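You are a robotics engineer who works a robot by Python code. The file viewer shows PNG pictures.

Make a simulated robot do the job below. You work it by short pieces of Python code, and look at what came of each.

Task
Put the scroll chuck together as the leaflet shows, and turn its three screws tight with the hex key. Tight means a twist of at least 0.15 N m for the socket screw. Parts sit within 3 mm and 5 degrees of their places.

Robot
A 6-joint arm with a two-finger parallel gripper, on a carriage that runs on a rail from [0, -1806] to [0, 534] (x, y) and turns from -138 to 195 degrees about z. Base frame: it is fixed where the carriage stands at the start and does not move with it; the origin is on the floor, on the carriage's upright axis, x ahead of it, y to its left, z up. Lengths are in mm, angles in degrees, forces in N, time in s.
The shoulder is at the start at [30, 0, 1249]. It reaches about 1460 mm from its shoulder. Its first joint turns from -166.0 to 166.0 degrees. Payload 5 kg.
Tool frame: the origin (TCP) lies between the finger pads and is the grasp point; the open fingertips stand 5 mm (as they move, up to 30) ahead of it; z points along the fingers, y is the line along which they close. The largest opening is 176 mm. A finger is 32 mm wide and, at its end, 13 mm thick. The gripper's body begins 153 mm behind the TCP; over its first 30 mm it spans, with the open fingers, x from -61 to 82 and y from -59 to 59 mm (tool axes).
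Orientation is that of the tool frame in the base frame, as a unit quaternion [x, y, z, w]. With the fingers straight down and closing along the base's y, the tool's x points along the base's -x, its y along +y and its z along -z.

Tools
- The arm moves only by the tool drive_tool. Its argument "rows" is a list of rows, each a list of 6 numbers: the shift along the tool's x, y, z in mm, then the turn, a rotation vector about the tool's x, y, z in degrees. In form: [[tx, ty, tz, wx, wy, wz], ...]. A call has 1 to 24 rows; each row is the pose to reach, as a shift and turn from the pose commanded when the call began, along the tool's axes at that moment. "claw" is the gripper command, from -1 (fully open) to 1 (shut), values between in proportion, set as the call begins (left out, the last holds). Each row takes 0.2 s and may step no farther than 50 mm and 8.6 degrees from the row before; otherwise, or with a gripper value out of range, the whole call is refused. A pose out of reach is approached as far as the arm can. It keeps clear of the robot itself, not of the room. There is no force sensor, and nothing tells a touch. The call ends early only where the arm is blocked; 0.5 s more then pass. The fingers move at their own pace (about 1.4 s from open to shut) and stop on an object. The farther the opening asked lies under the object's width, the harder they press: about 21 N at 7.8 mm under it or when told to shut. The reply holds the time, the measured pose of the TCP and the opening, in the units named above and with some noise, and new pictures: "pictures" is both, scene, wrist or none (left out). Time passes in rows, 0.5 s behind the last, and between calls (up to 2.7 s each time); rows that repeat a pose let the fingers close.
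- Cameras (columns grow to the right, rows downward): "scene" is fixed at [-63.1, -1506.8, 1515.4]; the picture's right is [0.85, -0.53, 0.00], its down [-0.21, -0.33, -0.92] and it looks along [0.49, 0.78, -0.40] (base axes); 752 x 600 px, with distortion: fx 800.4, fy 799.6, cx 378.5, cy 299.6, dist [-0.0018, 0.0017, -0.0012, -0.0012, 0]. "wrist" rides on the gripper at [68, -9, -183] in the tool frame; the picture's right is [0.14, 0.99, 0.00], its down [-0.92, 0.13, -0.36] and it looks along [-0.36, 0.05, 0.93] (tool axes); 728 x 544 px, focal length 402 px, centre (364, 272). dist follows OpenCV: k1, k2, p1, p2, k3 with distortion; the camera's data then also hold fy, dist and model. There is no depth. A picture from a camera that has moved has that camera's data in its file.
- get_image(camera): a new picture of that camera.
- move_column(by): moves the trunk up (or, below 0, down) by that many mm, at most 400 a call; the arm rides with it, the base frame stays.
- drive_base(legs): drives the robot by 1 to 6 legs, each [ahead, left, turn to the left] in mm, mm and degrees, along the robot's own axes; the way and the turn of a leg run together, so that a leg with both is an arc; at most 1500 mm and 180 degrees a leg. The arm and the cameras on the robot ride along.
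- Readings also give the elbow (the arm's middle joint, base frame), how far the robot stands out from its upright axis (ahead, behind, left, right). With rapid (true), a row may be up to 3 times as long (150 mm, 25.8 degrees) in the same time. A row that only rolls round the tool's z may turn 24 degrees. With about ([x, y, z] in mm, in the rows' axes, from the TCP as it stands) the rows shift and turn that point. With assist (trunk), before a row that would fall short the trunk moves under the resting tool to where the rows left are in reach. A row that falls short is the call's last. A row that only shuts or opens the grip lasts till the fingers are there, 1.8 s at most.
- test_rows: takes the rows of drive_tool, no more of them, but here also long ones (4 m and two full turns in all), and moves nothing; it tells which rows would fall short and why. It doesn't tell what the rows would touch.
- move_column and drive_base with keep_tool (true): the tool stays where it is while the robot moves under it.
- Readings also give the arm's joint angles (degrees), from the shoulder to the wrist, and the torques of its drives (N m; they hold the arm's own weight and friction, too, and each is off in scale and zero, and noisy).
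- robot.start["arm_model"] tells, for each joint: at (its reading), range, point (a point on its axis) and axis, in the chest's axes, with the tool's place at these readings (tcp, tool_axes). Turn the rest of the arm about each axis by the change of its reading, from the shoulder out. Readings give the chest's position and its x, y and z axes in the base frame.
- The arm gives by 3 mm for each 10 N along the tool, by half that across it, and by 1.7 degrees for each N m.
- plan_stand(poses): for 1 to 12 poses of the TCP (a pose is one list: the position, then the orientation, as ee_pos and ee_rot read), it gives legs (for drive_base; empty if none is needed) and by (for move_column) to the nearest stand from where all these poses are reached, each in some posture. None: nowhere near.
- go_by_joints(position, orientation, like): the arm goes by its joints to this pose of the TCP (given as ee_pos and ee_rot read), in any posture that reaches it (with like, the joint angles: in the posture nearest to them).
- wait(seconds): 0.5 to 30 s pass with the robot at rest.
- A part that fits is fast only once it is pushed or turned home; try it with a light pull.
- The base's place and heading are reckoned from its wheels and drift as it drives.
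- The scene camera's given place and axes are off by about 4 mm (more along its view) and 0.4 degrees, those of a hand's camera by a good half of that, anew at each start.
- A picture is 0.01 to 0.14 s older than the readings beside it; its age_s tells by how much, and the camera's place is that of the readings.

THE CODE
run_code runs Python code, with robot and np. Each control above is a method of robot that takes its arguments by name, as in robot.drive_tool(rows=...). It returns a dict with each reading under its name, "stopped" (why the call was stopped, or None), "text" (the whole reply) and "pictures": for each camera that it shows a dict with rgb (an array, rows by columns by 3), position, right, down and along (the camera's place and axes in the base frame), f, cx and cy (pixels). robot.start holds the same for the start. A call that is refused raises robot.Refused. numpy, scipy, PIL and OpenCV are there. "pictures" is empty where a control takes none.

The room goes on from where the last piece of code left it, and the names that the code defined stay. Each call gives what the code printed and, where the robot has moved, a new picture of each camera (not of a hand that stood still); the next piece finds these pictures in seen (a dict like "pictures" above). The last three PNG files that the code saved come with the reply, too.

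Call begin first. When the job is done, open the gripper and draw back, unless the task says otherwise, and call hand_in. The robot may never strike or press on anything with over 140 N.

Request:
begin()

```text
The code runs in /workdir/runs/start0.
clock: 0.0
ee_pos: [160.2, -641.6, 1200.7]
ee_rot: [0.0, 1.0, 0.0, 0.0]
finger_gap: 176.1
joint angles: [78.5, 22.4, 0.0, 112.3, 0.0, 45.3, -78.5]
joint torques: [-0.25, -48.99, 1.9, -20.29, 0.24, 0.18, -0.43]
elbow: [86.1, -283.3, 1831.8]
trunk travel left (down, up): [-216.0, 134.0]
robot x, y, heading: [-2.1, -0.5, -0.3]
stands out: [247.0, 247.0, 764.0, 2036.0]
chest position: [0.6, -0.4, 1248.3]
chest axes: [[1.0, 0.0, 0.0], [0.0, 1.0, 0.0], [0.0, 0.0, 1.0]]
at 0 s; pictures: scene, wrist
```

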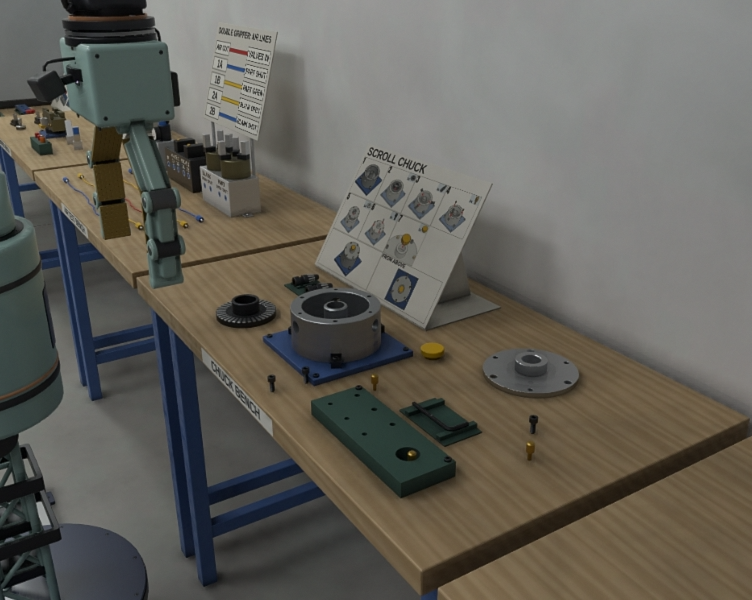

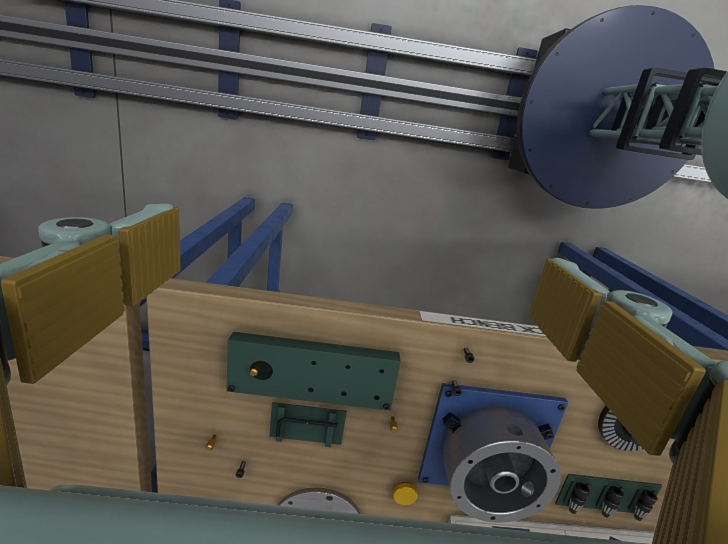

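```python
import json, cv2
from PIL import Image
for k,v in robot.start.items():
    if k!='pictures': print(k, v if k!='text' else '')
for c,p in robot.start['pictures'].items():
    print(c,{k:v for k,v in p.items() if k!='rgb'})
im=robot.start['pictures']['scene']['rgb']
Image.fromarray(im[130:350,290:520]).resize((1150,1100),Image.LANCZOS).save('a.png')
Image.fromarray(im[250:520,190:600]).resize((1435,945),Image.LANCZOS).save('b.png')
```

```text
stopped None
text 
clock 0.0
ee_pos [160.2, -641.6, 1200.7]
ee_rot [0.0, 1.0, 0.0, 0.0]
finger_gap 176.1
joint angles [78.5, 22.4, 0.0, 112.3, 0.0, 45.3, -78.5]
joint torques [-0.25, -48.99, 1.9, -20.29, 0.24, 0.18, -0.43]
elbow [86.1, -283.3, 1831.8]
trunk travel left (down, up) [-216.0, 134.0]
robot x, y, heading [-2.1, -0.5, -0.3]
stands out [247.0, 247.0, 764.0, 2036.0]
chest position [0.6, -0.4, 1248.3]
chest axes [[1.0, 0.0, 0.0], [0.0, 1.0, 0.0], [0.0, 0.0, 1.0]]
arm_model {'at': [78.52, 22.36, 0.0, 112.35, -0.01, 45.29, -78.52], 'range': [[-164.0, 164.0], [-84.0, 118.0], [0.0, 0.0], [2.0, 147.0], [-164.0, 164.0], [-115.0, 115.0], [-172.0, 172.0]], 'point': [[30.0, 0.0, -178.0], [30.0, 0.0, 0.0], [44.8, -72.7, 180.2], [87.5, -283.0, 583.6], [115.1, -418.9, 509.7], [160.3, -641.6, 284.7], [160.3, -641.6, 214.7]], 'axis': [[0.0, 0.0, -1.0], [0.98, 0.199, 0.0], [0.0, 0.0, 0.0], [0.98, 0.199, 0.0], [0.1414, -0.6965, -0.7035], [0.98, 0.1991, -0.0001], [-0.0001, 0.0, -1.0]], 'slides': [False, False, False, False, False, False, False], 'tcp': [160.3, -641.6, -48.3], 'tool_axes': [[-1.0, 0.0, 0.0001], [0.0, 1.0, 0.0], [-0.0001, 0.0, -1.0]]}
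scene {'position': array([  -63.1, -1506.8,  1515.4]), 'right': array([ 0.8456, -0.5339,  0.    ]), 'down': array([-0.2115, -0.3349, -0.9182]), 'along': array([ 0.4902,  0.7764, -0.3961]), 'f': 800.4, 'cx': 378.5, 'cy': 299.6, 'fy': 799.6, 'dist': array([-0.0018,  0.0017, -0.0012, -0.0012,  0.    ]), 'model': 'radial', 'age_s': 0.109}
wrist {'position': array([  92.3, -651.8, 1382.9]), 'right': array([-0.1397,  0.9902,  0.0011]), 'down': array([0.9231, 0.1298, 0.362 ]), 'along': array([ 0.3584,  0.0516, -0.9321]), 'f': 401.8, 'cx': 364.0, 'cy': 272.0, 'age_s': 0.093}
at 0 s; pictures: a.png, b.png
```

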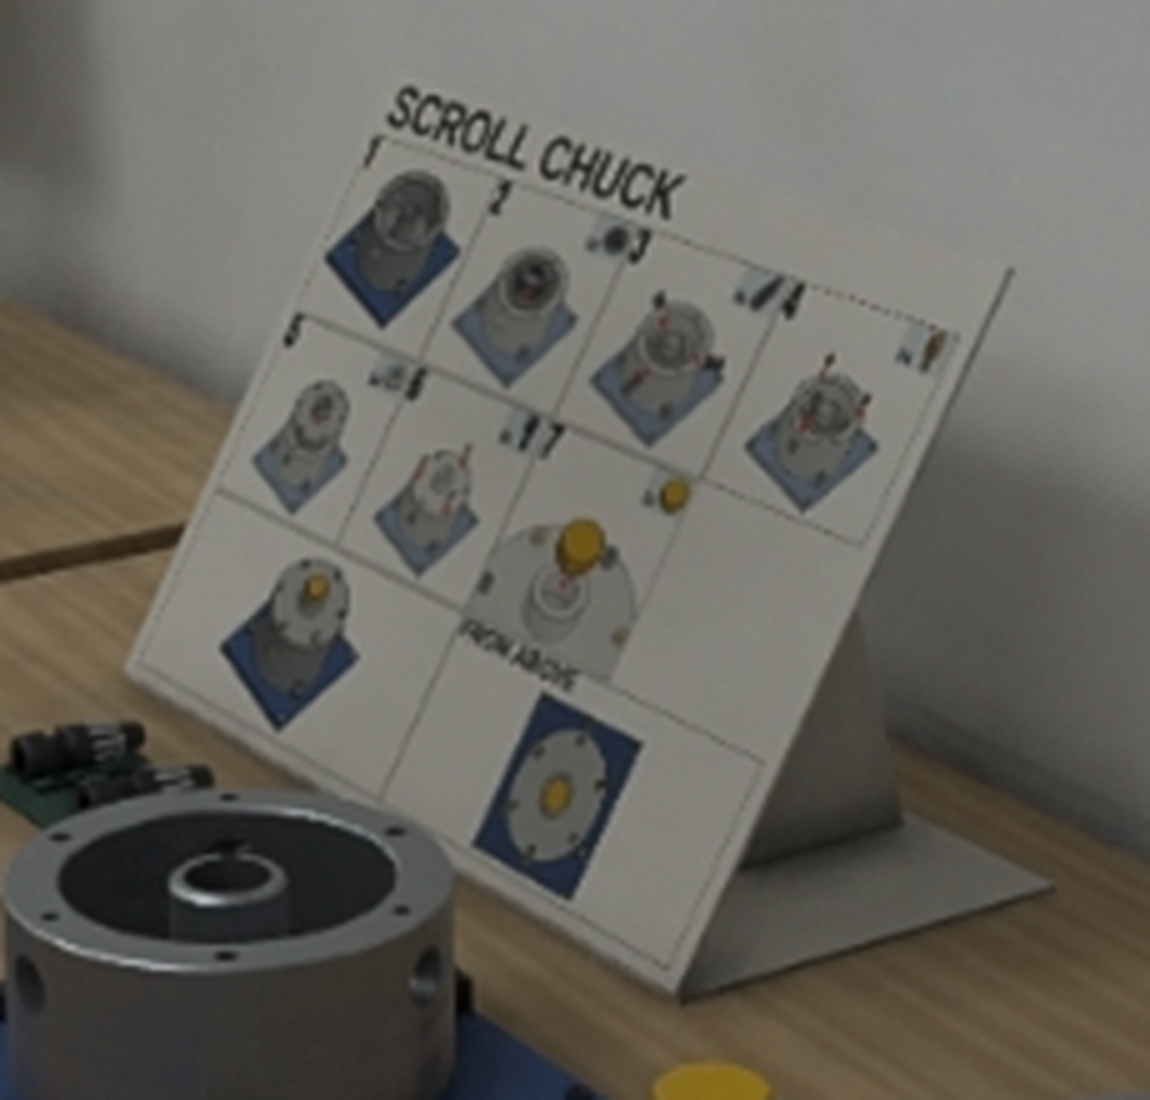

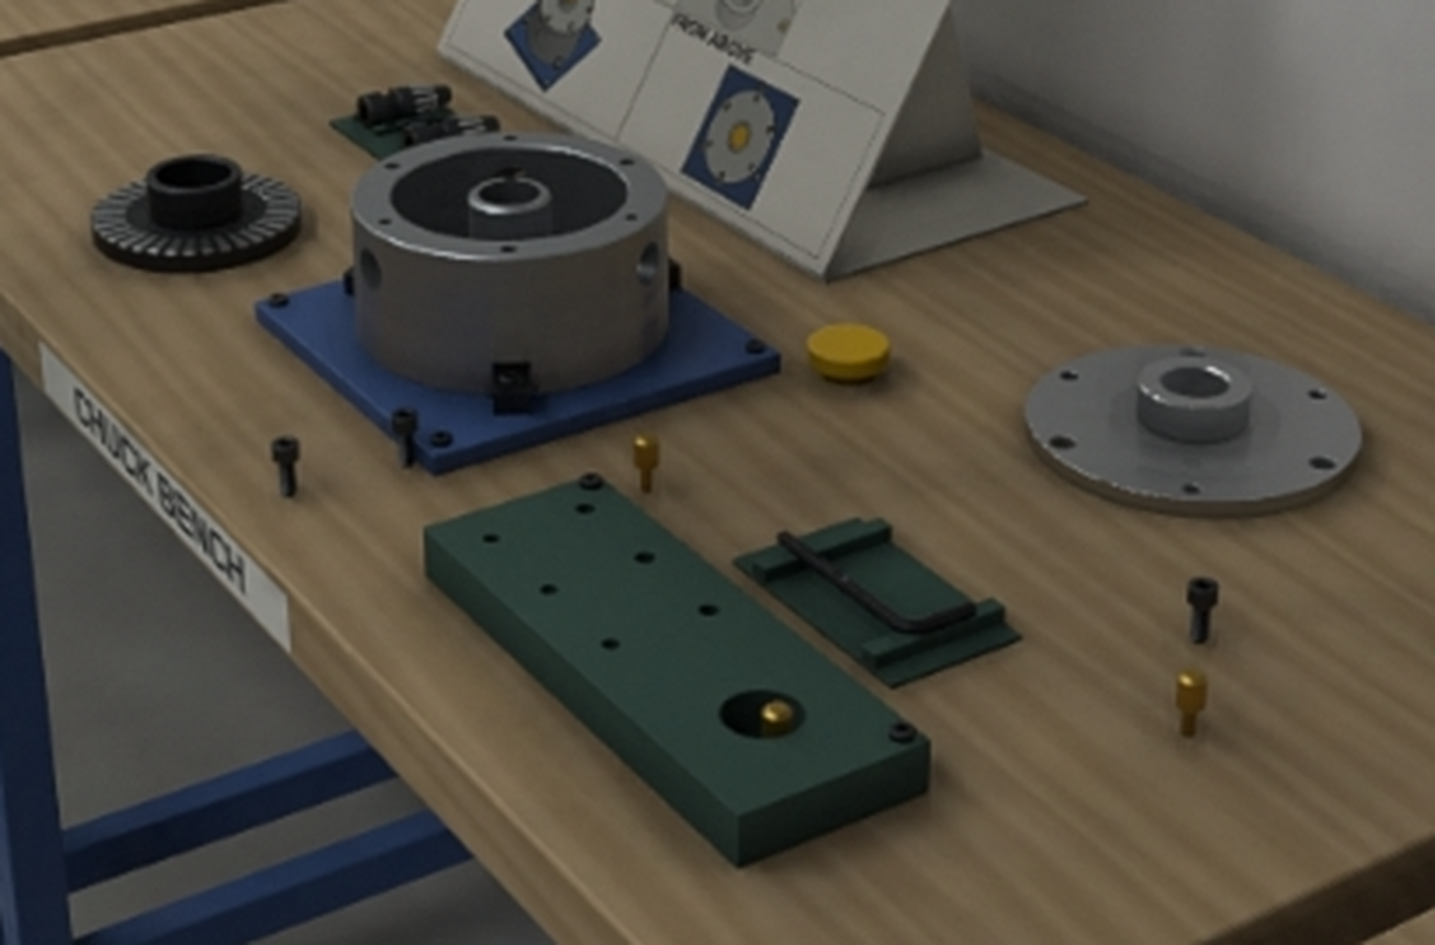

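```python
from scipy.spatial.transform import Rotation as Rot, Slerp
np.set_printoptions(precision=2,suppress=True,linewidth=150)
def ray(p,u,v):
    x=(u-p['cx'])/p['f']; y=(v-p['cy'])/p.get('fy',p['f'])
    if 'dist' in p and p['dist'] is not None:
        K=np.array([[p['f'],0,p['cx']],[0,p.get('fy',p['f']),p['cy']],[0,0,1]])
        x,y=cv2.undistortPoints(np.array([[[u,v]]],float),K,np.array(p['dist'],float))[0,0]
    d=np.array(p['right'])*x+np.array(p['down'])*y+np.array(p['along'])
    return np.array(p['position'],float),d/np.linalg.norm(d)
def onz(p,u,v,z):
    o,d=ray(p,u,v); return o+d*(z-o[2])/d[2]
def tri(obs):
    A=np.zeros((3,3));b=np.zeros(3);rs=[]
    for p,u,v in obs:
        o,d=ray(p,u,v);M=np.eye(3)-np.outer(d,d);A+=M;b+=M@o;rs.append((o,M))
    X=np.linalg.solve(A,b)
    return X,[round(float(np.linalg.norm(M@(X-o))),2) for o,M in rs]
def proj(p,X):
    d=np.asarray(X,float)-p['position']
    z=d@p['along']
    return np.stack([p['cx']+p['f']*(d@p['right'])/z,p['cy']+p.get('fy',p['f'])*(d@p['down'])/z],-1)
S0=robot.start['pictures']['scene'];W0=robot.start['pictures']['wrist']
for n,a,b in [('cap',(432,348),(405,494)),('brass1',(374,377),(394,422)),('brass2',(530,446),(211,439)),('brass3',(412,454),(254,371)),('sc1',(271,378),(469,357)),('sc3',(533,418),(240,473)),('hub',(336,305),(505,482)),('corner',(401,497),(229,333))]:
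    print(n,tri([(S0,*a),(W0,*b)]))
```

```text
cap (array([ 683.4 , -497.05,  880.13]), [2.86, 2.86])
brass1 (array([ 532.3 , -542.71,  885.73]), [5.97, 5.97])
brass2 (array([ 609.24, -826.77,  884.92]), [7.4, 7.4])
brass3 (array([ 458.58, -761.28,  893.31]), [3.15, 3.15])
sc1 (array([ 393.86, -456.09,  887.97]), [1.95, 1.95])
sc3 (array([ 663.65, -776.51,  889.73]), [3.08, 3.08])
hub (array([ 560.29, -376.83,  947.25]), [2.33, 2.33])
corner (array([ 413.02, -804.93,  870.18]), [1.71, 1.71])
at 0 s; pictures: none, as the robot has not moved
```

```python
class St: pass
G=St()
G.P=np.array(robot.start['ee_pos'],float); G.R=Rot.from_quat(robot.start['ee_rot']); G.last=robot.start
R0=Rot.from_quat([0,1,0,0])
def Rd(yaw=0,tilt=0,roll=0):
    # fingers down, yawed about base z; tilt>0 swings the fingertips toward the tool's -x (away from the camera)
    return Rot.from_euler('z',yaw,degrees=True)*R0*Rot.from_euler('y',-tilt,degrees=True)*Rot.from_euler('x',roll,degrees=True)
def mkrows(P0,Q0,poses):
    return [list(map(float,np.r_[Q0.inv().apply(np.array(P)-P0),(Q0.inv()*Q).as_rotvec(degrees=True)])) for P,Q in poses]
def interp(P0,Q0,P,Q,step=40,astep=7.5):
    rv=(Q0.inv()*Q).as_rotvec(degrees=True)
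    n=int(max(1,np.ceil(np.linalg.norm(P-P0)/step),np.ceil(np.linalg.norm(rv)/astep)))
    return [(P0+(P-P0)*i/n,Q0*Rot.from_rotvec(rv*i/n,degrees=True)) for i in range(1,n+1)]
def meas(r=None):
    r=r or G.last
    return np.array(r['ee_pos'],float),Rot.from_quat(r['ee_rot'])
def rep(r=None):
    r=r or G.last
    P,Q=meas(r)
    print('t',r['clock'],'pos',P,'err',P-G.P,'rerr',(Q*G.R.inv()).as_rotvec(degrees=True),'gap',r['finger_gap'],'stop',r['stopped'])
def run(poses,claw=None,pics=None,quiet=False):
    i=0
    while i<len(poses):
        ch=poses[i:i+24]; i+=24
        kw={}
        if claw is not None: kw['claw']=float(claw)
        if pics and i>=len(poses): kw['pictures']=pics
        r=robot.drive_tool(rows=mkrows(G.P,G.R,ch),**kw); G.last=r
        if r['stopped']:
            print('STOPPED',r['text']); G.P,G.R=meas(r); return r
        G.P,G.R=np.array(ch[-1][0],float),ch[-1][1]
    if not quiet: rep(r)
    return r
def go(P=None,Q=None,step=40,astep=7.5,claw=None,pics=None,hold=0,quiet=False):
    P=G.P.copy() if P is None else np.array(P,float); Q=G.R if Q is None else Q
    ps=interp(G.P,G.R,P,Q,step,astep)+[(P,Q)]*hold
    return run(ps,claw,pics,quiet)
def test(P,Q):
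    r=robot.test_rows(rows=mkrows(G.P,G.R,[(np.array(P,float),Q)])); print(r['text']); return r
def snap(c='wrist'):
    r=robot.get_image(camera=c); return r['pictures'][c]
def crop(p,u0,v0,u1,v1,s=4,name='a.png',gain=1.0,grid=0):
    im=p['rgb'] if isinstance(p,dict) else p
    u0,v0,u1,v1=[int(round(a)) for a in (u0,v0,u1,v1)]
    c=np.array(Image.fromarray(im).crop((u0,v0,u1,v1)).resize(((u1-u0)*s,(v1-v0)*s),Image.BICUBIC))
    if gain!=1: c=(255*(c/255.)**(1/gain)).astype(np.uint8)
    if grid:
        c=np.ascontiguousarray(c)
        for u in range((u0//grid+1)*grid,u1,grid):
            x=int((u-u0+.5)*s); cv2.line(c,(x,0),(x,8),(255,255,0),1); cv2.putText(c,str(u),(x-12,20),0,.4,(255,255,0),1)
            for v in range((v0//grid+1)*grid,v1,grid):
                cv2.circle(c,(x,int((v-v0+.5)*s)),1,(0,255,255),-1)
        for v in range((v0//grid+1)*grid,v1,grid):
            y=int((v-v0+.5)*s); cv2.line(c,(0,y),(8,y),(255,255,0),1); cv2.putText(c,str(v),(10,y+4),0,.4,(255,255,0),1)
    if name: Image.fromarray(c).save(name)
    return c
for n,uv in [('bl',(315,263)),('br',(426,330)),('back',(500,307))]: print(n,onz(S0,*uv,865))
test([560,-400,1130],Rd(0,35))
```

```text
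bl [731.9   25.21 865.  ]
br [ 740.21 -402.29  865.  ]
back [ 928.15 -394.16  865.  ]
every row is in reach
at 0 s; pictures: scene, wrist
```

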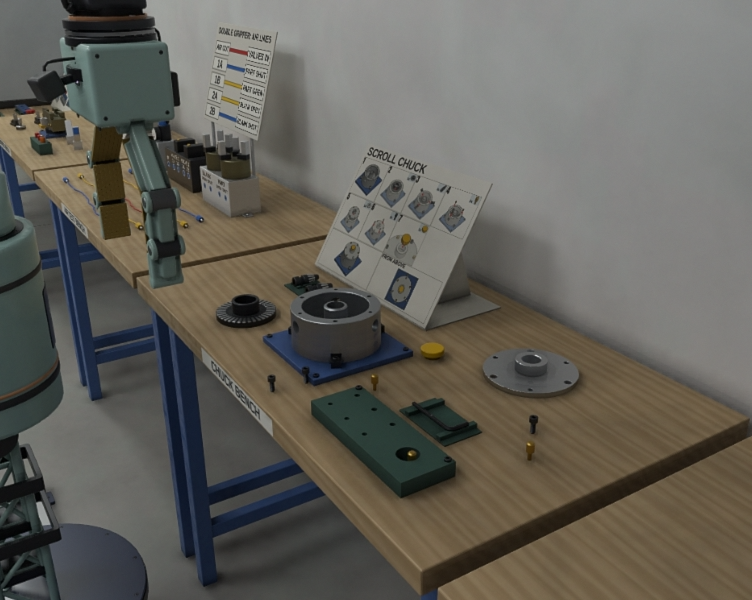

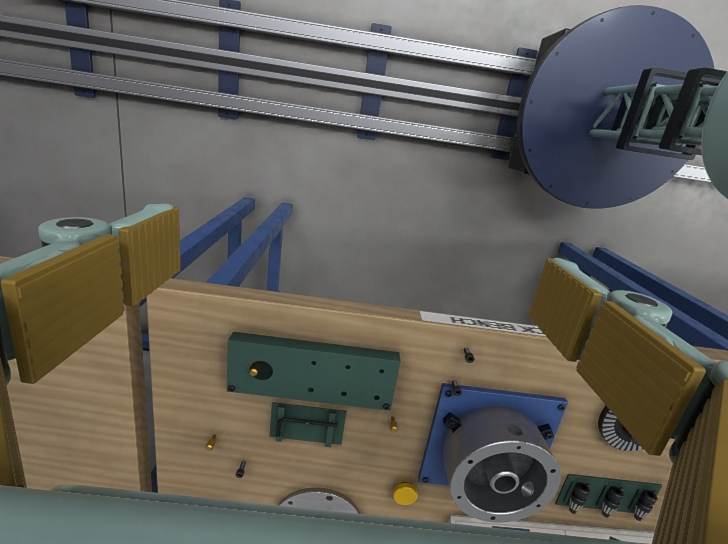

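```python
go([450,-350,1200],Rd(0,20))
go([620,-190,1110],Rd(0,42))
print(G.last['text'])
```

```text
t 2.9 pos [ 448.6 -351.  1200. ] err [-1.4 -1.   0. ] rerr [-0.21  0.3  -0.15] gap 176.1 stop None
t 4.8 pos [ 589.8 -220.3 1127.8] err [-30.2 -30.3  17.8] rerr [-0.07  4.3  -0.15] gap 176.1 stop None
clock: 4.8
ee_pos: [589.8, -220.3, 1127.8]
ee_rot: [0.001, 0.946, -0.001, 0.323]
finger_gap: 176.1
joint angles: [31.5, 20.7, 0.0, 146.6, 136.6, 27.5, -165.8]
joint torques: [-0.52, -36.86, 2.49, -11.86, 0.41, 2.42, -0.26]
elbow: [264.6, -139.7, 1840.7]
out of reach, approached as far as the arm can: row 6 (row 6: joint 3 at its end (1 is at the shoulder); short by 9.0 mm and 1.0 degrees)
joints allow a turn about the tool's z of: [330.0, 0.0]
trunk travel left (down, up): [-216.0, 134.0]
robot x, y, heading: [-2.1, -0.5, -0.3]
stands out: [606.0, 247.0, 764.0, 2036.0]
chest position: [0.5, -0.3, 1248.4]
chest axes: [[1.0, -0.0001, 0.0001], [0.0001, 1.0, -0.0001], [-0.0001, 0.0001, 1.0]]
at 5 s; pictures: scene, wrist
```

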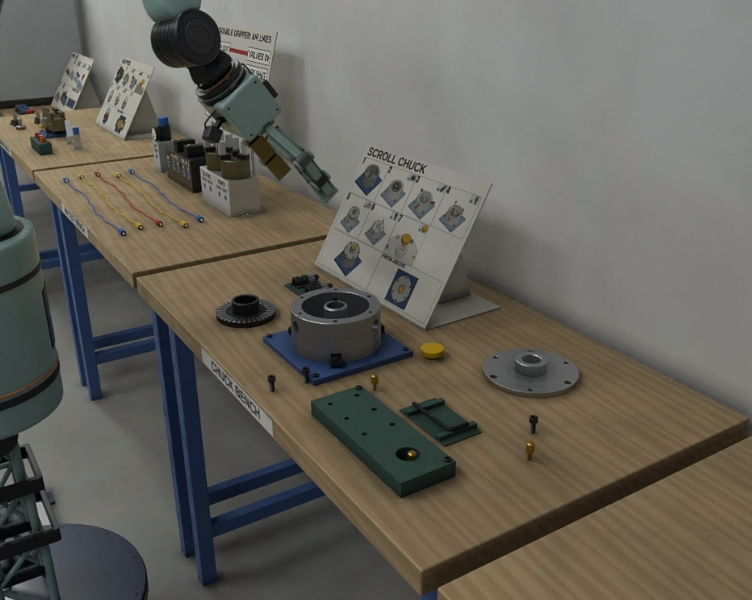

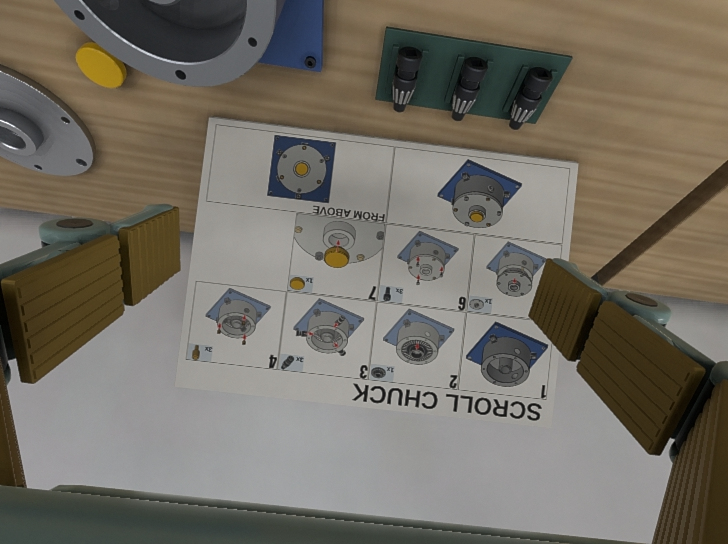

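```python
def run(poses,claw=None,pics=None,quiet=False,**kw0):
    i=0
    while i<len(poses):
        ch=poses[i:i+24]; i+=24
        kw=dict(kw0)
        if claw is not None: kw['claw']=float(claw)
        if pics and i>=len(poses): kw['pictures']=pics
        r=robot.drive_tool(rows=mkrows(G.P,G.R,ch),**kw); G.last=r
        if r['stopped'] or 'out of reach' in r['text']:
            print('STOPPED/SHORT',r['text']); G.P,G.R=meas(r); raise RuntimeError('stopped')
        G.P,G.R=np.array(ch[-1][0],float),ch[-1][1]
    if not quiet: rep(r)
    return r
G.P,G.R=meas()
W1=seen['wrist']
for a,b in [((493,183),(176,388)),((426,330),(209,118)),((315,263),(578,162))]:
    print(tri([(S0,*a),(W1,*b)]))
c=crop(W1,170,110,590,430,3,None); Image.fromarray(c[::-1,::-1]).save('a.png')
print(list(G.last.keys()))
```

```text
(array([ 888.27, -397.31, 1127.27]), [0.43, 0.43])
(array([ 739.31, -402.75,  864.86]), [0.68, 0.68])
(array([726.04,  17.58, 867.29]), [2.07, 2.07])
['stopped', 'text', 'clock', 'ee_pos', 'ee_rot', 'finger_gap', 'joint angles', 'joint torques', 'elbow', 'out of reach, approached as far as the arm can', "joints allow a turn about the tool's z of", 'trunk travel left (down, up)', 'robot x, y, heading', 'stands out', 'chest position', 'chest axes', 'pictures']
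at 5 s; pictures: a.png
```

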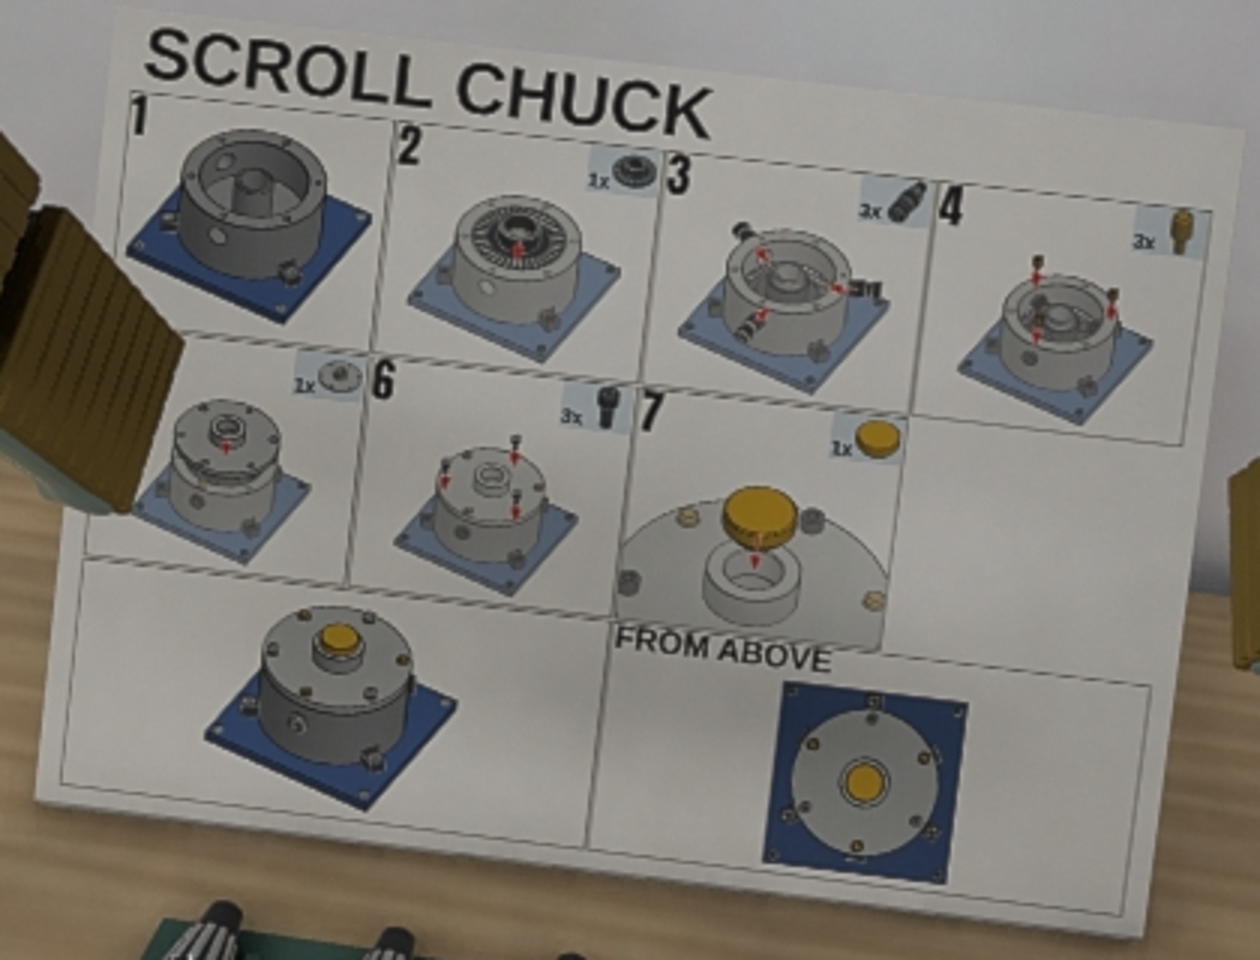

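```python
test([785,-260,1065],Rd(0,36))
go([785,-260,1065],Rd(0,36),step=25)
W2=snap()
go([785,-130,1065],Rd(0,36),step=25)
W3=snap()
c=crop(W2,120,130,600,450,3,None); Image.fromarray(c[::-1,::-1]).save('a.png')
c=crop(W3,120,130,600,450,3,None); Image.fromarray(c[::-1,::-1]).save('b.png')
print(G.last['joint angles'])
```

```text
every row is in reach
t 7.1 pos [ 786.7 -257.3 1063.5] err [ 1.7  2.7 -1.5] rerr [0.37 0.36 0.36] gap 176.1 stop None
t 8.7 pos [ 786.5 -129.4 1065.7] err [1.5 0.6 0.7] rerr [-0. -0.  0.] gap 176.1 stop None
[13.0, 32.9, 0.0, 129.6, 156.0, 19.3, -167.9]
at 9 s; pictures: scene, wrist, a.png, b.png
```

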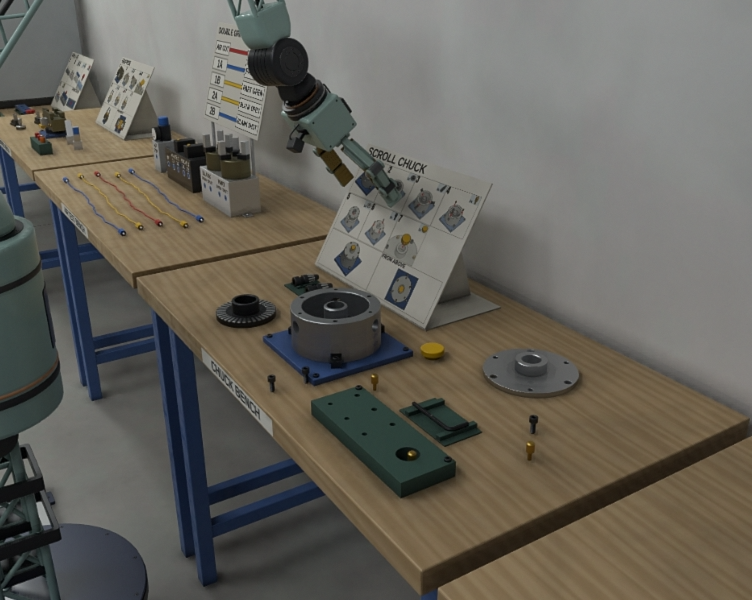

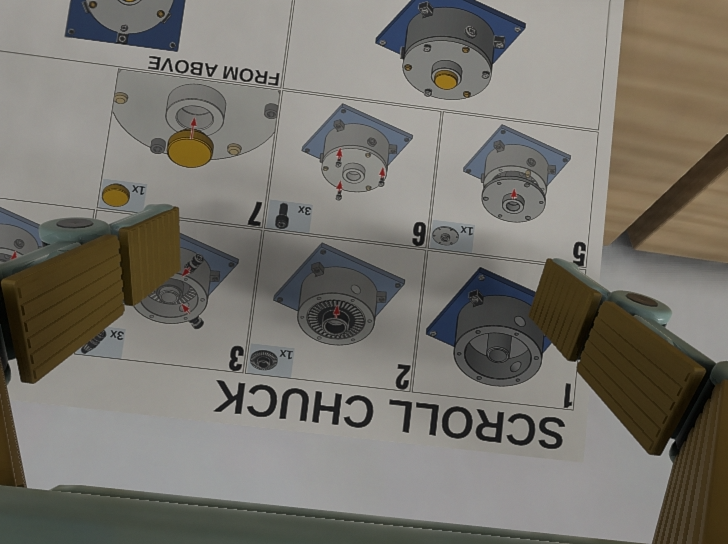

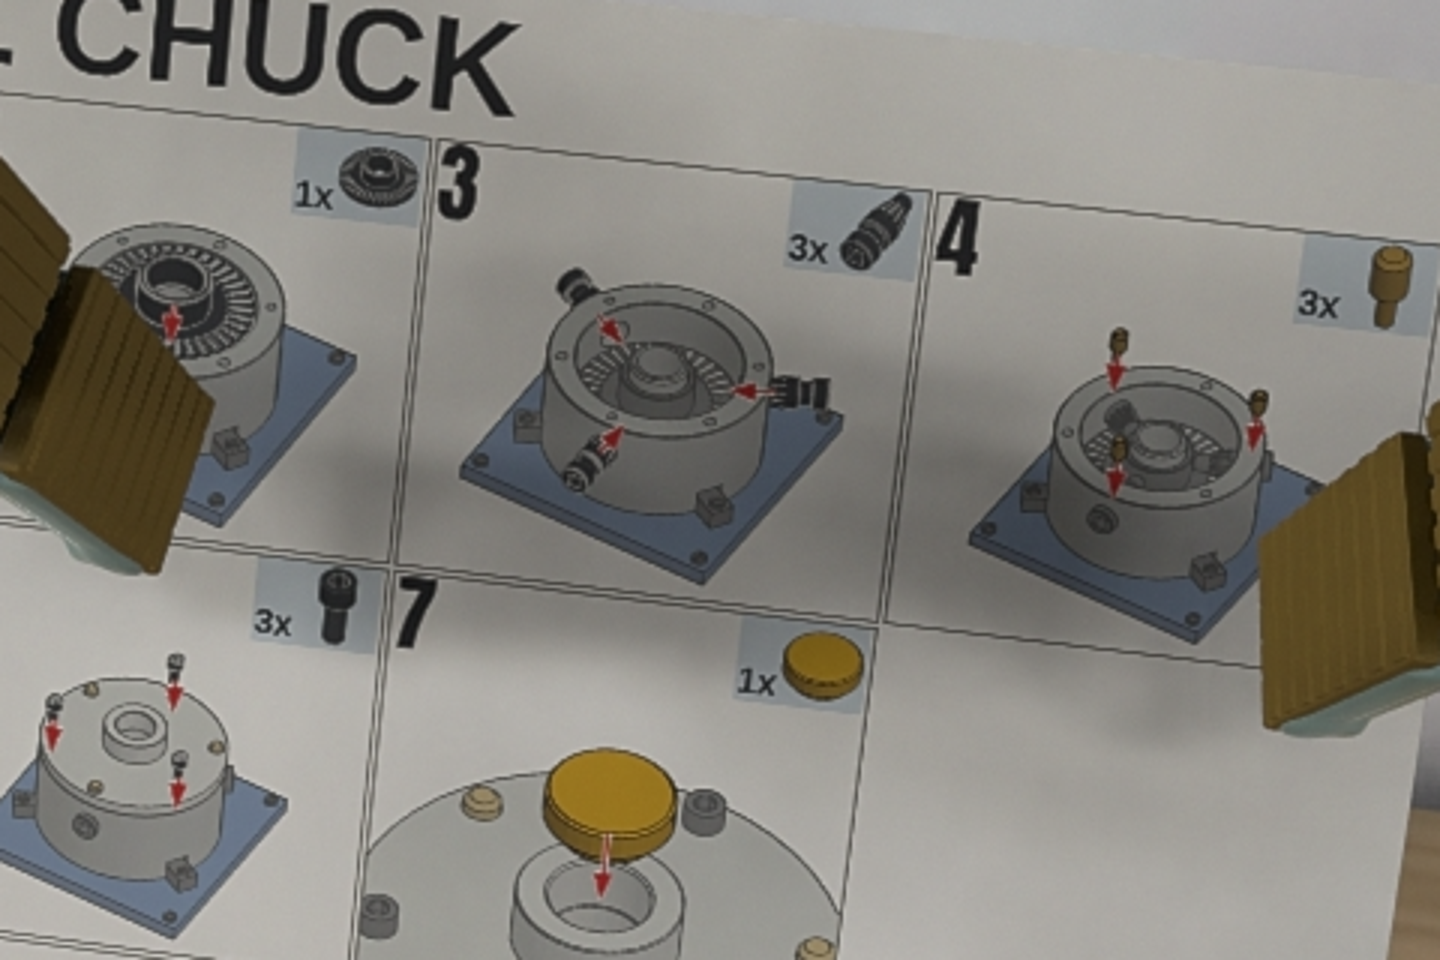

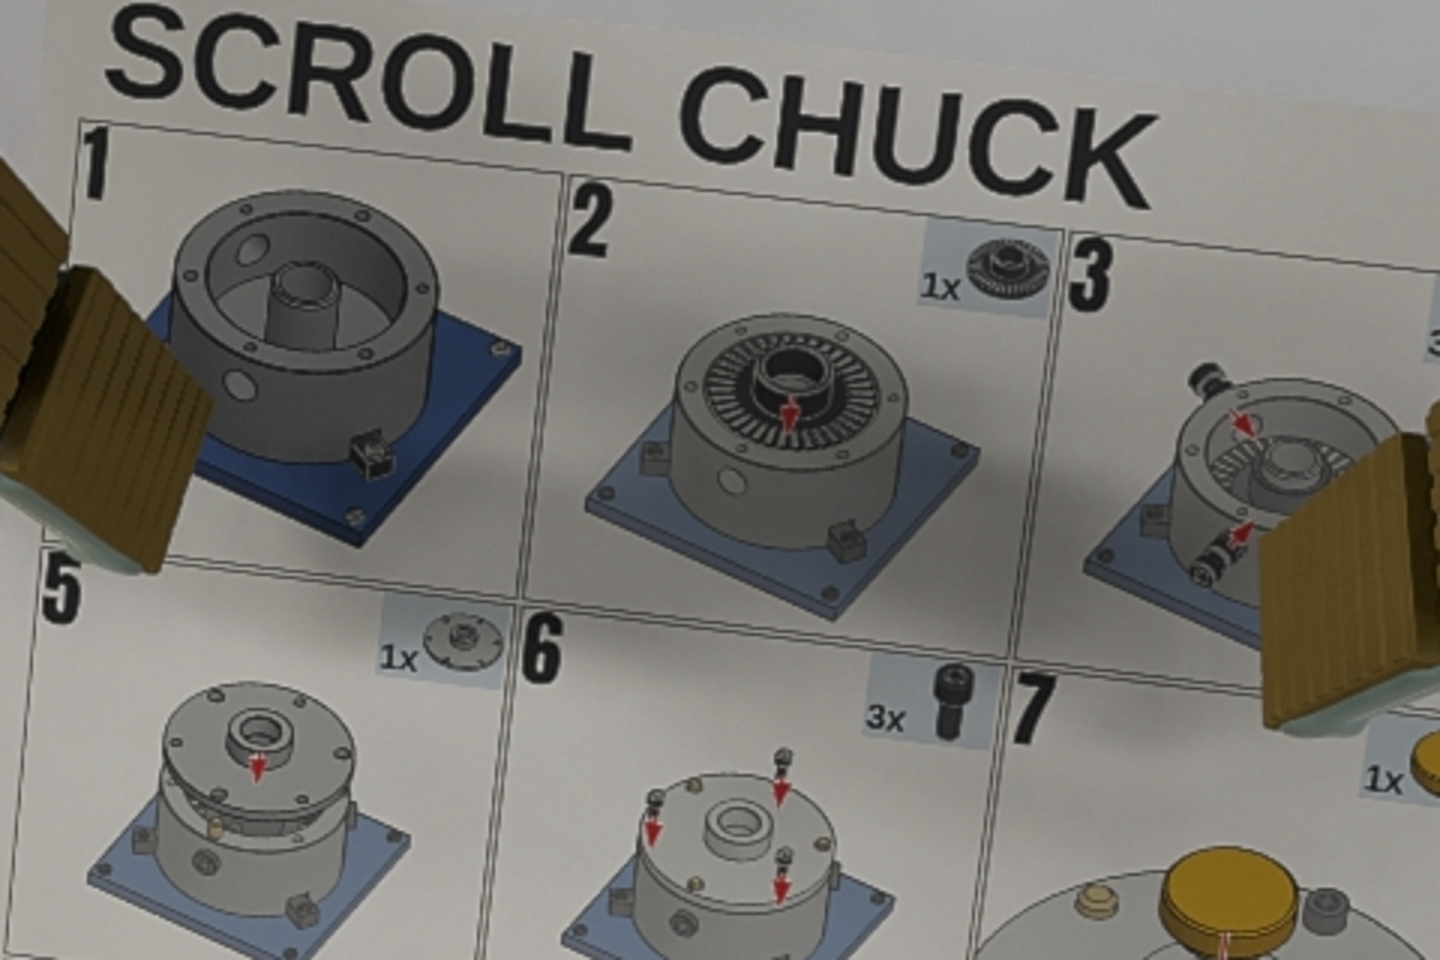

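```python
go([760,-260,1110],Rd(0,36))
go([620,-380,1180],Rd(0,20))
print(G.last['joint angles'])
go([560,-380,1150],Rd(0,0))
print(G.last['joint angles'])
for i in range(6):
    r=robot.wait(seconds=0.5); print(r['ee_pos'],r['ee_rot'],r['finger_gap'],r['joint angles'],r['chest position'])
```

```text
t 9.9 pos [ 761.5 -261.7 1111.7] err [ 1.5 -1.7  1.7] rerr [ 0.62 -0.    0.68] gap 176.1 stop None
t 11.6 pos [ 621.8 -377.5 1177.7] err [ 1.8  2.5 -2.3] rerr [ 0.66 -0.62  0.23] gap 176.1 stop None
[38.9, 22.0, 0.0, 120.3, 32.5, 25.2, -67.0]
t 12.7 pos [ 562.3 -380.2 1146.1] err [ 2.3 -0.2 -3.9] rerr [ 0.23 -0.34  0.23] gap 176.1 stop None
[35.6, 25.5, 0.0, 115.3, 0.5, 39.1, -36.2]
[561.9, -380.0, 1146.2] [-0.002, 1.0, 0.001, 0.001] 176.1 [35.6, 25.5, 0.0, 115.2, 0.3, 39.2, -36.1] [0.6, -0.4, 1248.3]
[561.8, -380.0, 1146.2] [-0.002, 1.0, 0.001, 0.001] 176.1 [35.6, 25.5, 0.0, 115.2, 0.3, 39.2, -36.1] [0.6, -0.4, 1248.3]
[561.8, -380.0, 1146.2] [-0.002, 1.0, 0.001, 0.001] 176.1 [35.6, 25.5, 0.0, 115.2, 0.4, 39.2, -36.1] [0.6, -0.4, 1248.3]
[561.8, -380.0, 1146.2] [-0.002, 1.0, 0.001, 0.001] 176.1 [35.6, 25.5, 0.0, 115.2, 0.3, 39.2, -36.1] [0.6, -0.4, 1248.3]
[561.8, -380.0, 1146.2] [-0.002, 1.0, 0.001, 0.001] 176.1 [35.6, 25.5, 0.0, 115.2, 0.4, 39.2, -36.1] [0.6, -0.4, 1248.3]
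[561.8, -380.0, 1146.2] [-0.002, 1.0, 0.001, 0.001] 176.1 [35.6, 25.5, 0.0, 115.2, 0.4, 39.2, -36.1] [0.6, -0.4, 1248.3]
at 16 s; pictures: scene, wrist
```

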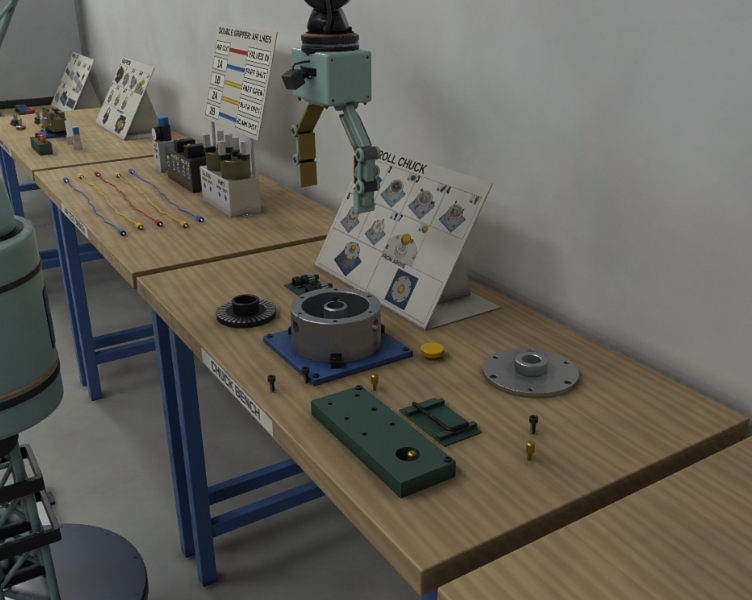

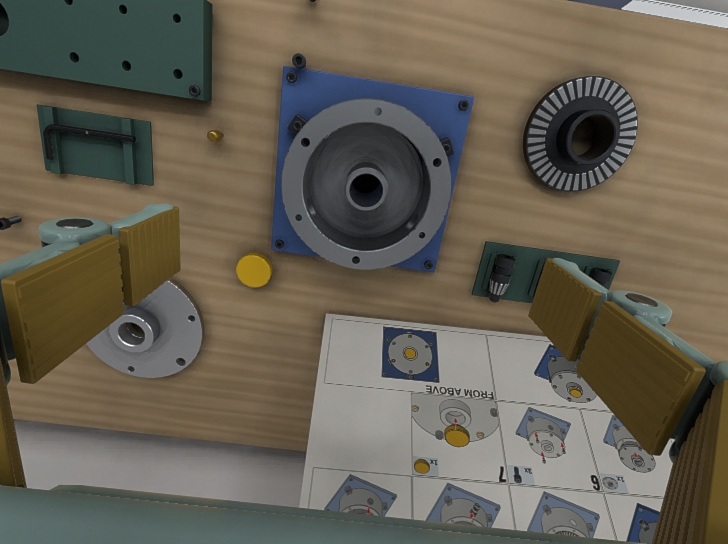

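```python
PICS={}
def shot(name):
    r=robot.get_image(camera='wrist'); p=dict(r['pictures']['wrist'])
    rr=r if 'ee_pos' in r else G.last
    p['P']=np.array(rr['ee_pos'],float); p['Q']=Rot.from_quat(rr['ee_rot']); p['gap']=rr['finger_gap']; p['j']=rr['joint angles']
    PICS[name]=p; return p
r=robot.get_image(camera='wrist'); print(list(r.keys()))
for tgt in ([560,-380,1080],[560,-380,1078],[561,-380,1078],[562,-380,1078],[562,-379,1078],[562,-379,1079],[562,-379,1080],[560,-380,1080]):
    go(tgt,hold=1)
    print(G.last['joint torques'])
p=shot('c0')
print({k:v for k,v in p.items() if k!='rgb'})
```

```text
['stopped', 'text', 'taken', 'pictures']
t 16.8 pos [ 560.1 -378.4 1077. ] err [ 0.1  1.6 -3. ] rerr [ 0.11 -0.11  0.23] gap 175.5 stop None
[-0.22, -53.99, 1.94, -17.61, 0.42, 0.44, -0.29]
t 17.3 pos [ 562.2 -378.9 1074.4] err [ 2.2  1.1 -3.6] rerr [ 0.11 -0.11  0.23] gap 175.5 stop None
[-1.08, -52.9, 1.89, -17.87, 0.41, 0.28, -0.37]
t 17.7 pos [ 561.8 -378.5 1075.5] err [ 0.8  1.5 -2.5] rerr [ 0.11 -0.11  0.23] gap 176.0 stop None
[-0.43, -53.47, 2.68, -16.81, 0.31, 0.22, -0.3]
t 18.2 pos [ 563.5 -379.1 1076.5] err [ 1.5  0.9 -1.5] rerr [ 0.11 -0.11  0.23] gap 176.0 stop None
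[-1.18, -53.58, 1.7, -16.8, 0.19, 0.03, -0.34]
t 18.8 pos [ 563.5 -378.5 1076.1] err [ 1.5  0.5 -1.9] rerr [ 0.11 -0.11  0.23] gap 176.0 stop None
[-0.46, -53.43, 2.48, -16.47, 0.44, 0.04, -0.49]
t 19.2 pos [ 564.3 -377.8 1077. ] err [ 2.3  1.2 -2. ] rerr [ 0.11 -0.11  0.23] gap 176.0 stop None
[-0.66, -53.26, 3.1, -16.22, 0.51, 0.1, -0.38]
t 19.7 pos [ 564.2 -377.4 1078.9] err [ 2.2  1.6 -1.1] rerr [ 0.11 -0.11  0.23] gap 176.0 stop None
[-1.39, -54.25, 2.47, -17.76, 0.46, 0.32, -0.35]
t 20.2 pos [ 562.2 -378.1 1078.9] err [ 2.2  1.9 -1.1] rerr [ 0.11 -0.23  0.23] gap 176.0 stop None
[0.09, -52.67, 1.67, -16.87, 0.37, 0.05, -0.44]
{'position': array([ 493.7, -388. , 1260.1]), 'right': array([-0.14,  0.99,  0.  ]), 'down': array([0.92, 0.13, 0.37]), 'along': array([ 0.36,  0.05, -0.93]), 'f': 401.8, 'cx': 364.0, 'cy': 272.0, 'age_s': 0.104, 'P': array([ 562.2, -378.1, 1078.9]), 'Q': Rotation.from_matrix(array([[-1., -0.,  0.],
                            [-0.,  1.,  0.],
                            [-0.,  0., -1.]])), 'gap': 176.0, 'j': [35.5, 30.3, 0.0, 117.8, 0.5, 31.8, -36.2]}
at 20 s; pictures: scene, wrist
```

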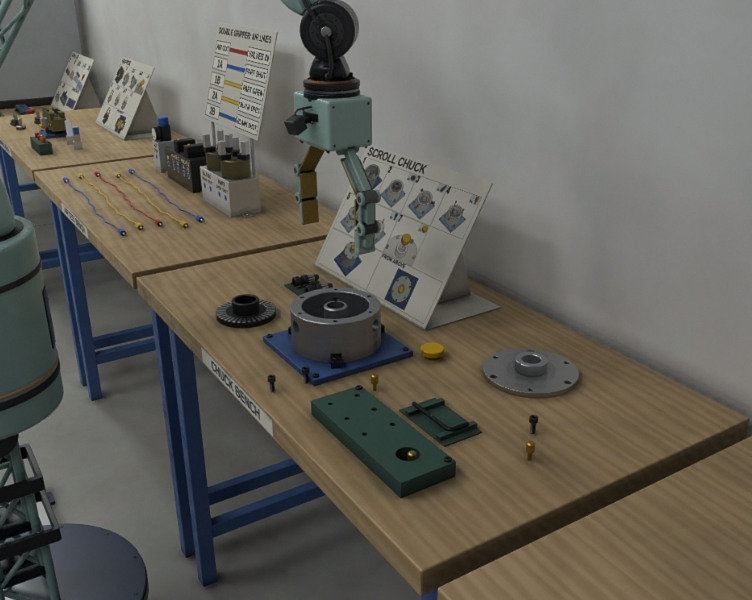

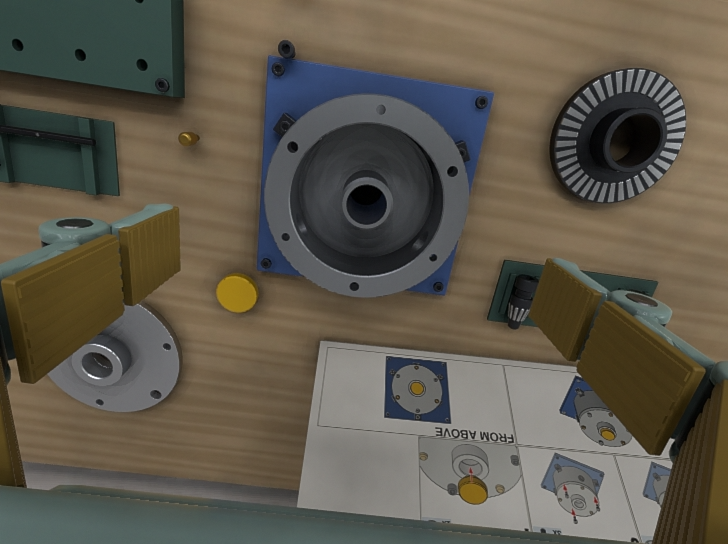

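```python
def settle(t=0.5):
    G.last=robot.wait(seconds=t); return G.last
def sync():
    settle(0.6); G.P,G.R=meas()
def mv(P=None,Q=None,step=40,astep=7.5,claw=None,quiet=False,t=0.5):
    go(P,Q,step,astep,claw,quiet=True); settle(t)
    if not quiet: rep()
sync()
for tgt in ([560,-380,1080],[560,-380,1078],[561,-380,1078],[562,-380,1078],[562,-379,1078],[562,-379,1079],[562,-379,1080],[560,-380,1080],[600,-380,1080],[560,-380,1080],[560,-340,1080],[560,-380,1080],[560,-380,1120],[560,-380,1080]):
    mv(tgt,Rd(0))
    print('     ',G.last['joint torques'])
```

```text
t 22.0 pos [ 562.3 -380.5 1079. ] err [ 2.3 -0.5 -1. ] rerr [ 0.11 -0.11  0.23] gap 176.0 stop None
      [-0.91, -53.03, 1.42, -17.26, 0.21, 0.14, -0.47]
t 22.9 pos [ 560.5 -380.9 1077.8] err [ 0.5 -0.9 -0.2] rerr [ 0.11 -0.11  0.23] gap 175.9 stop None
      [-0.54, -54.09, 1.84, -17.43, 0.35, 0.17, -0.3]
t 24.0 pos [ 560.5 -382.5 1075.8] err [-0.5 -2.5 -2.2] rerr [ 0.11 -0.11  0.23] gap 176.1 stop None
      [-0.27, -53.52, 1.86, -16.09, 0.22, 0.27, -0.39]
t 24.9 pos [ 561.8 -380.8 1076.2] err [-0.2 -0.8 -1.8] rerr [ 0.11 -0.11  0.23] gap 176.1 stop None
      [-0.18, -53.95, 2.75, -16.03, 0.34, 0.07, -0.47]
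t 25.9 pos [ 561.7 -379.9 1076.7] err [-0.3 -0.9 -1.3] rerr [ 0.11 -0.11  0.23] gap 176.1 stop None
      [0.09, -52.67, 3.27, -17.61, 0.33, 0.12, -0.31]
t 26.8 pos [ 561.9 -380.7 1078.5] err [-0.1 -1.7 -0.5] rerr [ 0.11 -0.11  0.23] gap 176.1 stop None
      [-0.09, -52.72, 2.35, -17.59, 0.35, 0.24, -0.43]
t 27.9 pos [ 562.2 -379.8 1079.4] err [ 0.2 -0.8 -0.6] rerr [ 0.11 -0.11  0.23] gap 176.1 stop None
      [-0.07, -52.46, 2.34, -16.95, 0.42, 0.04, -0.55]
t 28.8 pos [ 559.2 -380.2 1080. ] err [-0.8 -0.2  0. ] rerr [ 0.11 -0.11  0.23] gap 176.1 stop None
      [-1.2, -53.66, 1.76, -17.6, 0.19, 0.22, -0.42]
t 30.1 pos [ 600.3 -380.5 1080.9] err [ 0.3 -0.5  0.9] rerr [ 0.23 -0.11  0.23] gap 176.1 stop None
      [0.0, -56.32, 2.11, -17.43, 0.44, 0.03, -0.45]
t 31.3 pos [ 559.2 -381.2 1080.2] err [-0.8 -1.2  0.2] rerr [ 0.23 -0.23  0.23] gap 176.2 stop None
      [-1.03, -52.6, 2.98, -17.15, 0.34, 0.33, -0.47]
t 32.5 pos [ 557.5 -342.7 1081. ] err [-2.5 -2.7  1. ] rerr [ 0.23 -0.11  0.23] gap 176.2 stop None
      [0.74, -51.51, 2.48, -17.09, 0.51, 0.25, -0.34]
t 33.7 pos [ 559.5 -381.7 1080. ] err [-0.5 -1.7  0. ] rerr [ 0.23 -0.11  0.23] gap 176.2 stop None
      [-0.85, -53.39, 1.39, -16.49, 0.2, 0.33, -0.48]
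t 35.4 pos [ 558.6 -382.6 1121.2] err [-1.4 -2.6  1.2] rerr [ 0.23 -0.11  0.11] gap 176.2 stop None
      [-0.97, -52.31, 1.44, -18.22, 0.38, 0.16, -0.32]
t 36.6 pos [ 558.6 -381.7 1080.7] err [-1.4 -1.7  0.7] rerr [ 0.23 -0.11  0.11] gap 176.2 stop None
      [-0.98, -53.53, 1.89, -17.47, 0.33, 0.24, -0.32]
at 37 s; pictures: scene, wrist
```

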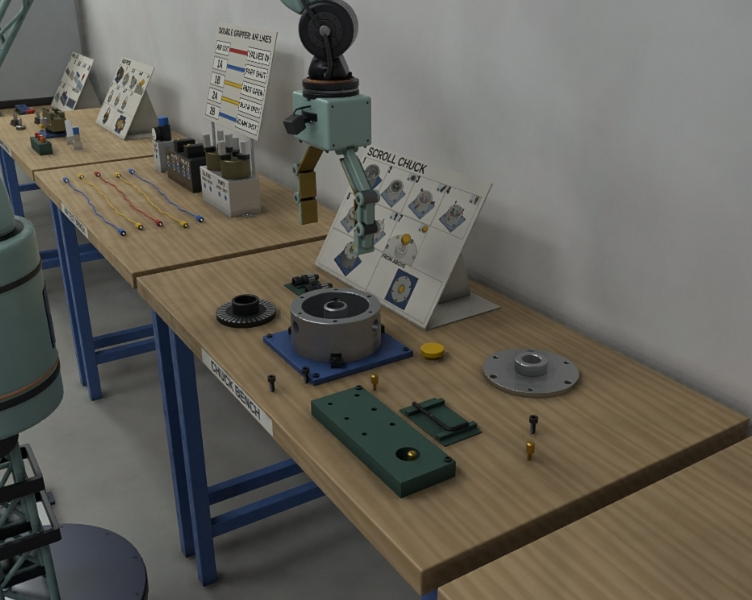

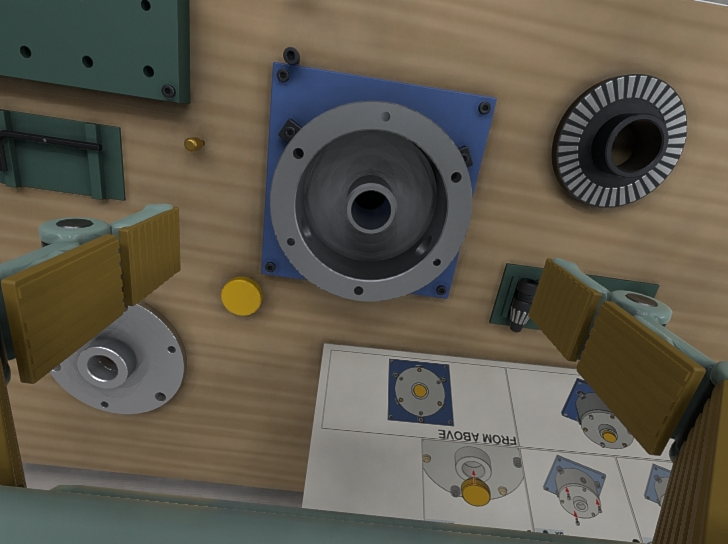

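```python
def gray(p): return cv2.cvtColor(p['rgb'],cv2.COLOR_RGB2GRAY)
def shot(name):
    r=robot.get_image(camera='wrist'); p=dict(r['pictures']['wrist'])
    rr=G.last
    p['P']=np.array(rr['ee_pos'],float); p['Q']=Rot.from_quat(rr['ee_rot']); p['gap']=rr['finger_gap']; p['j']=rr['joint angles']
    p['Pc']=G.P.copy(); p['Qc']=G.R
    PICS[name]=p; return p
ref=shot('t0'); g0=gray(ref)
mask=np.zeros(g0.shape,np.uint8); mask[60:300,260:500]=255
pts=cv2.goodFeaturesToTrack(g0,60,0.03,6,mask=mask)
for i,d in enumerate([[0,0,0],[0,1,0],[0,2,0],[0,3,0],[0,2,0],[0,1,0],[0,0,0],[1,0,0],[2,0,0],[3,0,0],[2,0,0],[1,0,0],[0,0,0],[0,0,0],[0.3,0,0],[0.6,0,0]]):
    mv(np.array([560,-380,1080.])+d,quiet=True)
    p=shot('t')
    q,st,e=cv2.calcOpticalFlowPyrLK(g0,gray(p),pts,None,winSize=(21,21))
    s=np.median((q-pts)[st[:,0]==1][:,0],0)
    k=335/402
    print(d,'meas',p['P']-ref['P'],'cam',p['position']-ref['position'],'img',-(s[0]*ref['right']+s[1]*ref['down']/0.87)[:2]*k)
```

```text
[0, 0, 0] meas [0.1 0.  0. ] cam [0.1 0.  0. ] img [-0.2   0.03]
[0, 1, 0] meas [-0.3 -0.9 -1.5] cam [ 0.7 -0.6  0. ] img [0.22 0.86]
[0, 2, 0] meas [0.1 1.5 0. ] cam [ 0.7  0.9 -1.3] img [0.5 2.4]
[0, 3, 0] meas [-0.2  2.6 -1.7] cam [ 0.8  1.5 -0.1] img [0.13 3.88]
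[0, 2, 0] meas [ 0.2  2.1 -2.1] cam [ 0.3  2.4 -0.5] img [-0.39  3.08]
[0, 1, 0] meas [ 0.2  2.  -1. ] cam [ 0.5  1.  -0.7] img [0.04 1.66]
[0, 0, 0] meas [ 1.1 -0.1 -2. ] cam [ 1.  -0.1 -0.3] img [0.91 1.16]
[1, 0, 0] meas [ 2.1 -0.8 -1. ] cam [ 1.4  0.1 -1. ] img [1.87 0.63]
[2, 0, 0] meas [ 2.9 -1.  -2.3] cam [ 4.2  1.3 -0.6] img [3.3  0.95]
[3, 0, 0] meas [4.4 0.7 0.3] cam [4.6 0.9 0.2] img [4.94 1.4 ]
[2, 0, 0] meas [ 2.9 -0.6 -0.6] cam [4.1 0.5 0.3] img [3.39 0.93]
[1, 0, 0] meas [ 1.8  1.5 -2.2] cam [3.1 0.5 1.3] img [2.47 1.53]
[0, 0, 0] meas [1.4 1.4 0. ] cam [2.4 1.3 0. ] img [1.58 2.08]
[0, 0, 0] meas [1.4 1.4 0. ] cam [2.4 1.3 0. ] img [1.61 2.05]
[0.3, 0, 0] meas [1.4 1.4 0. ] cam [2.4 1.3 0. ] img [1.63 2.  ]
[0.6, 0, 0] meas [1.4 1.4 0. ] cam [2.4 1.3 0. ] img [1.57 2.08]
at 53 s; pictures: scene, wrist
```

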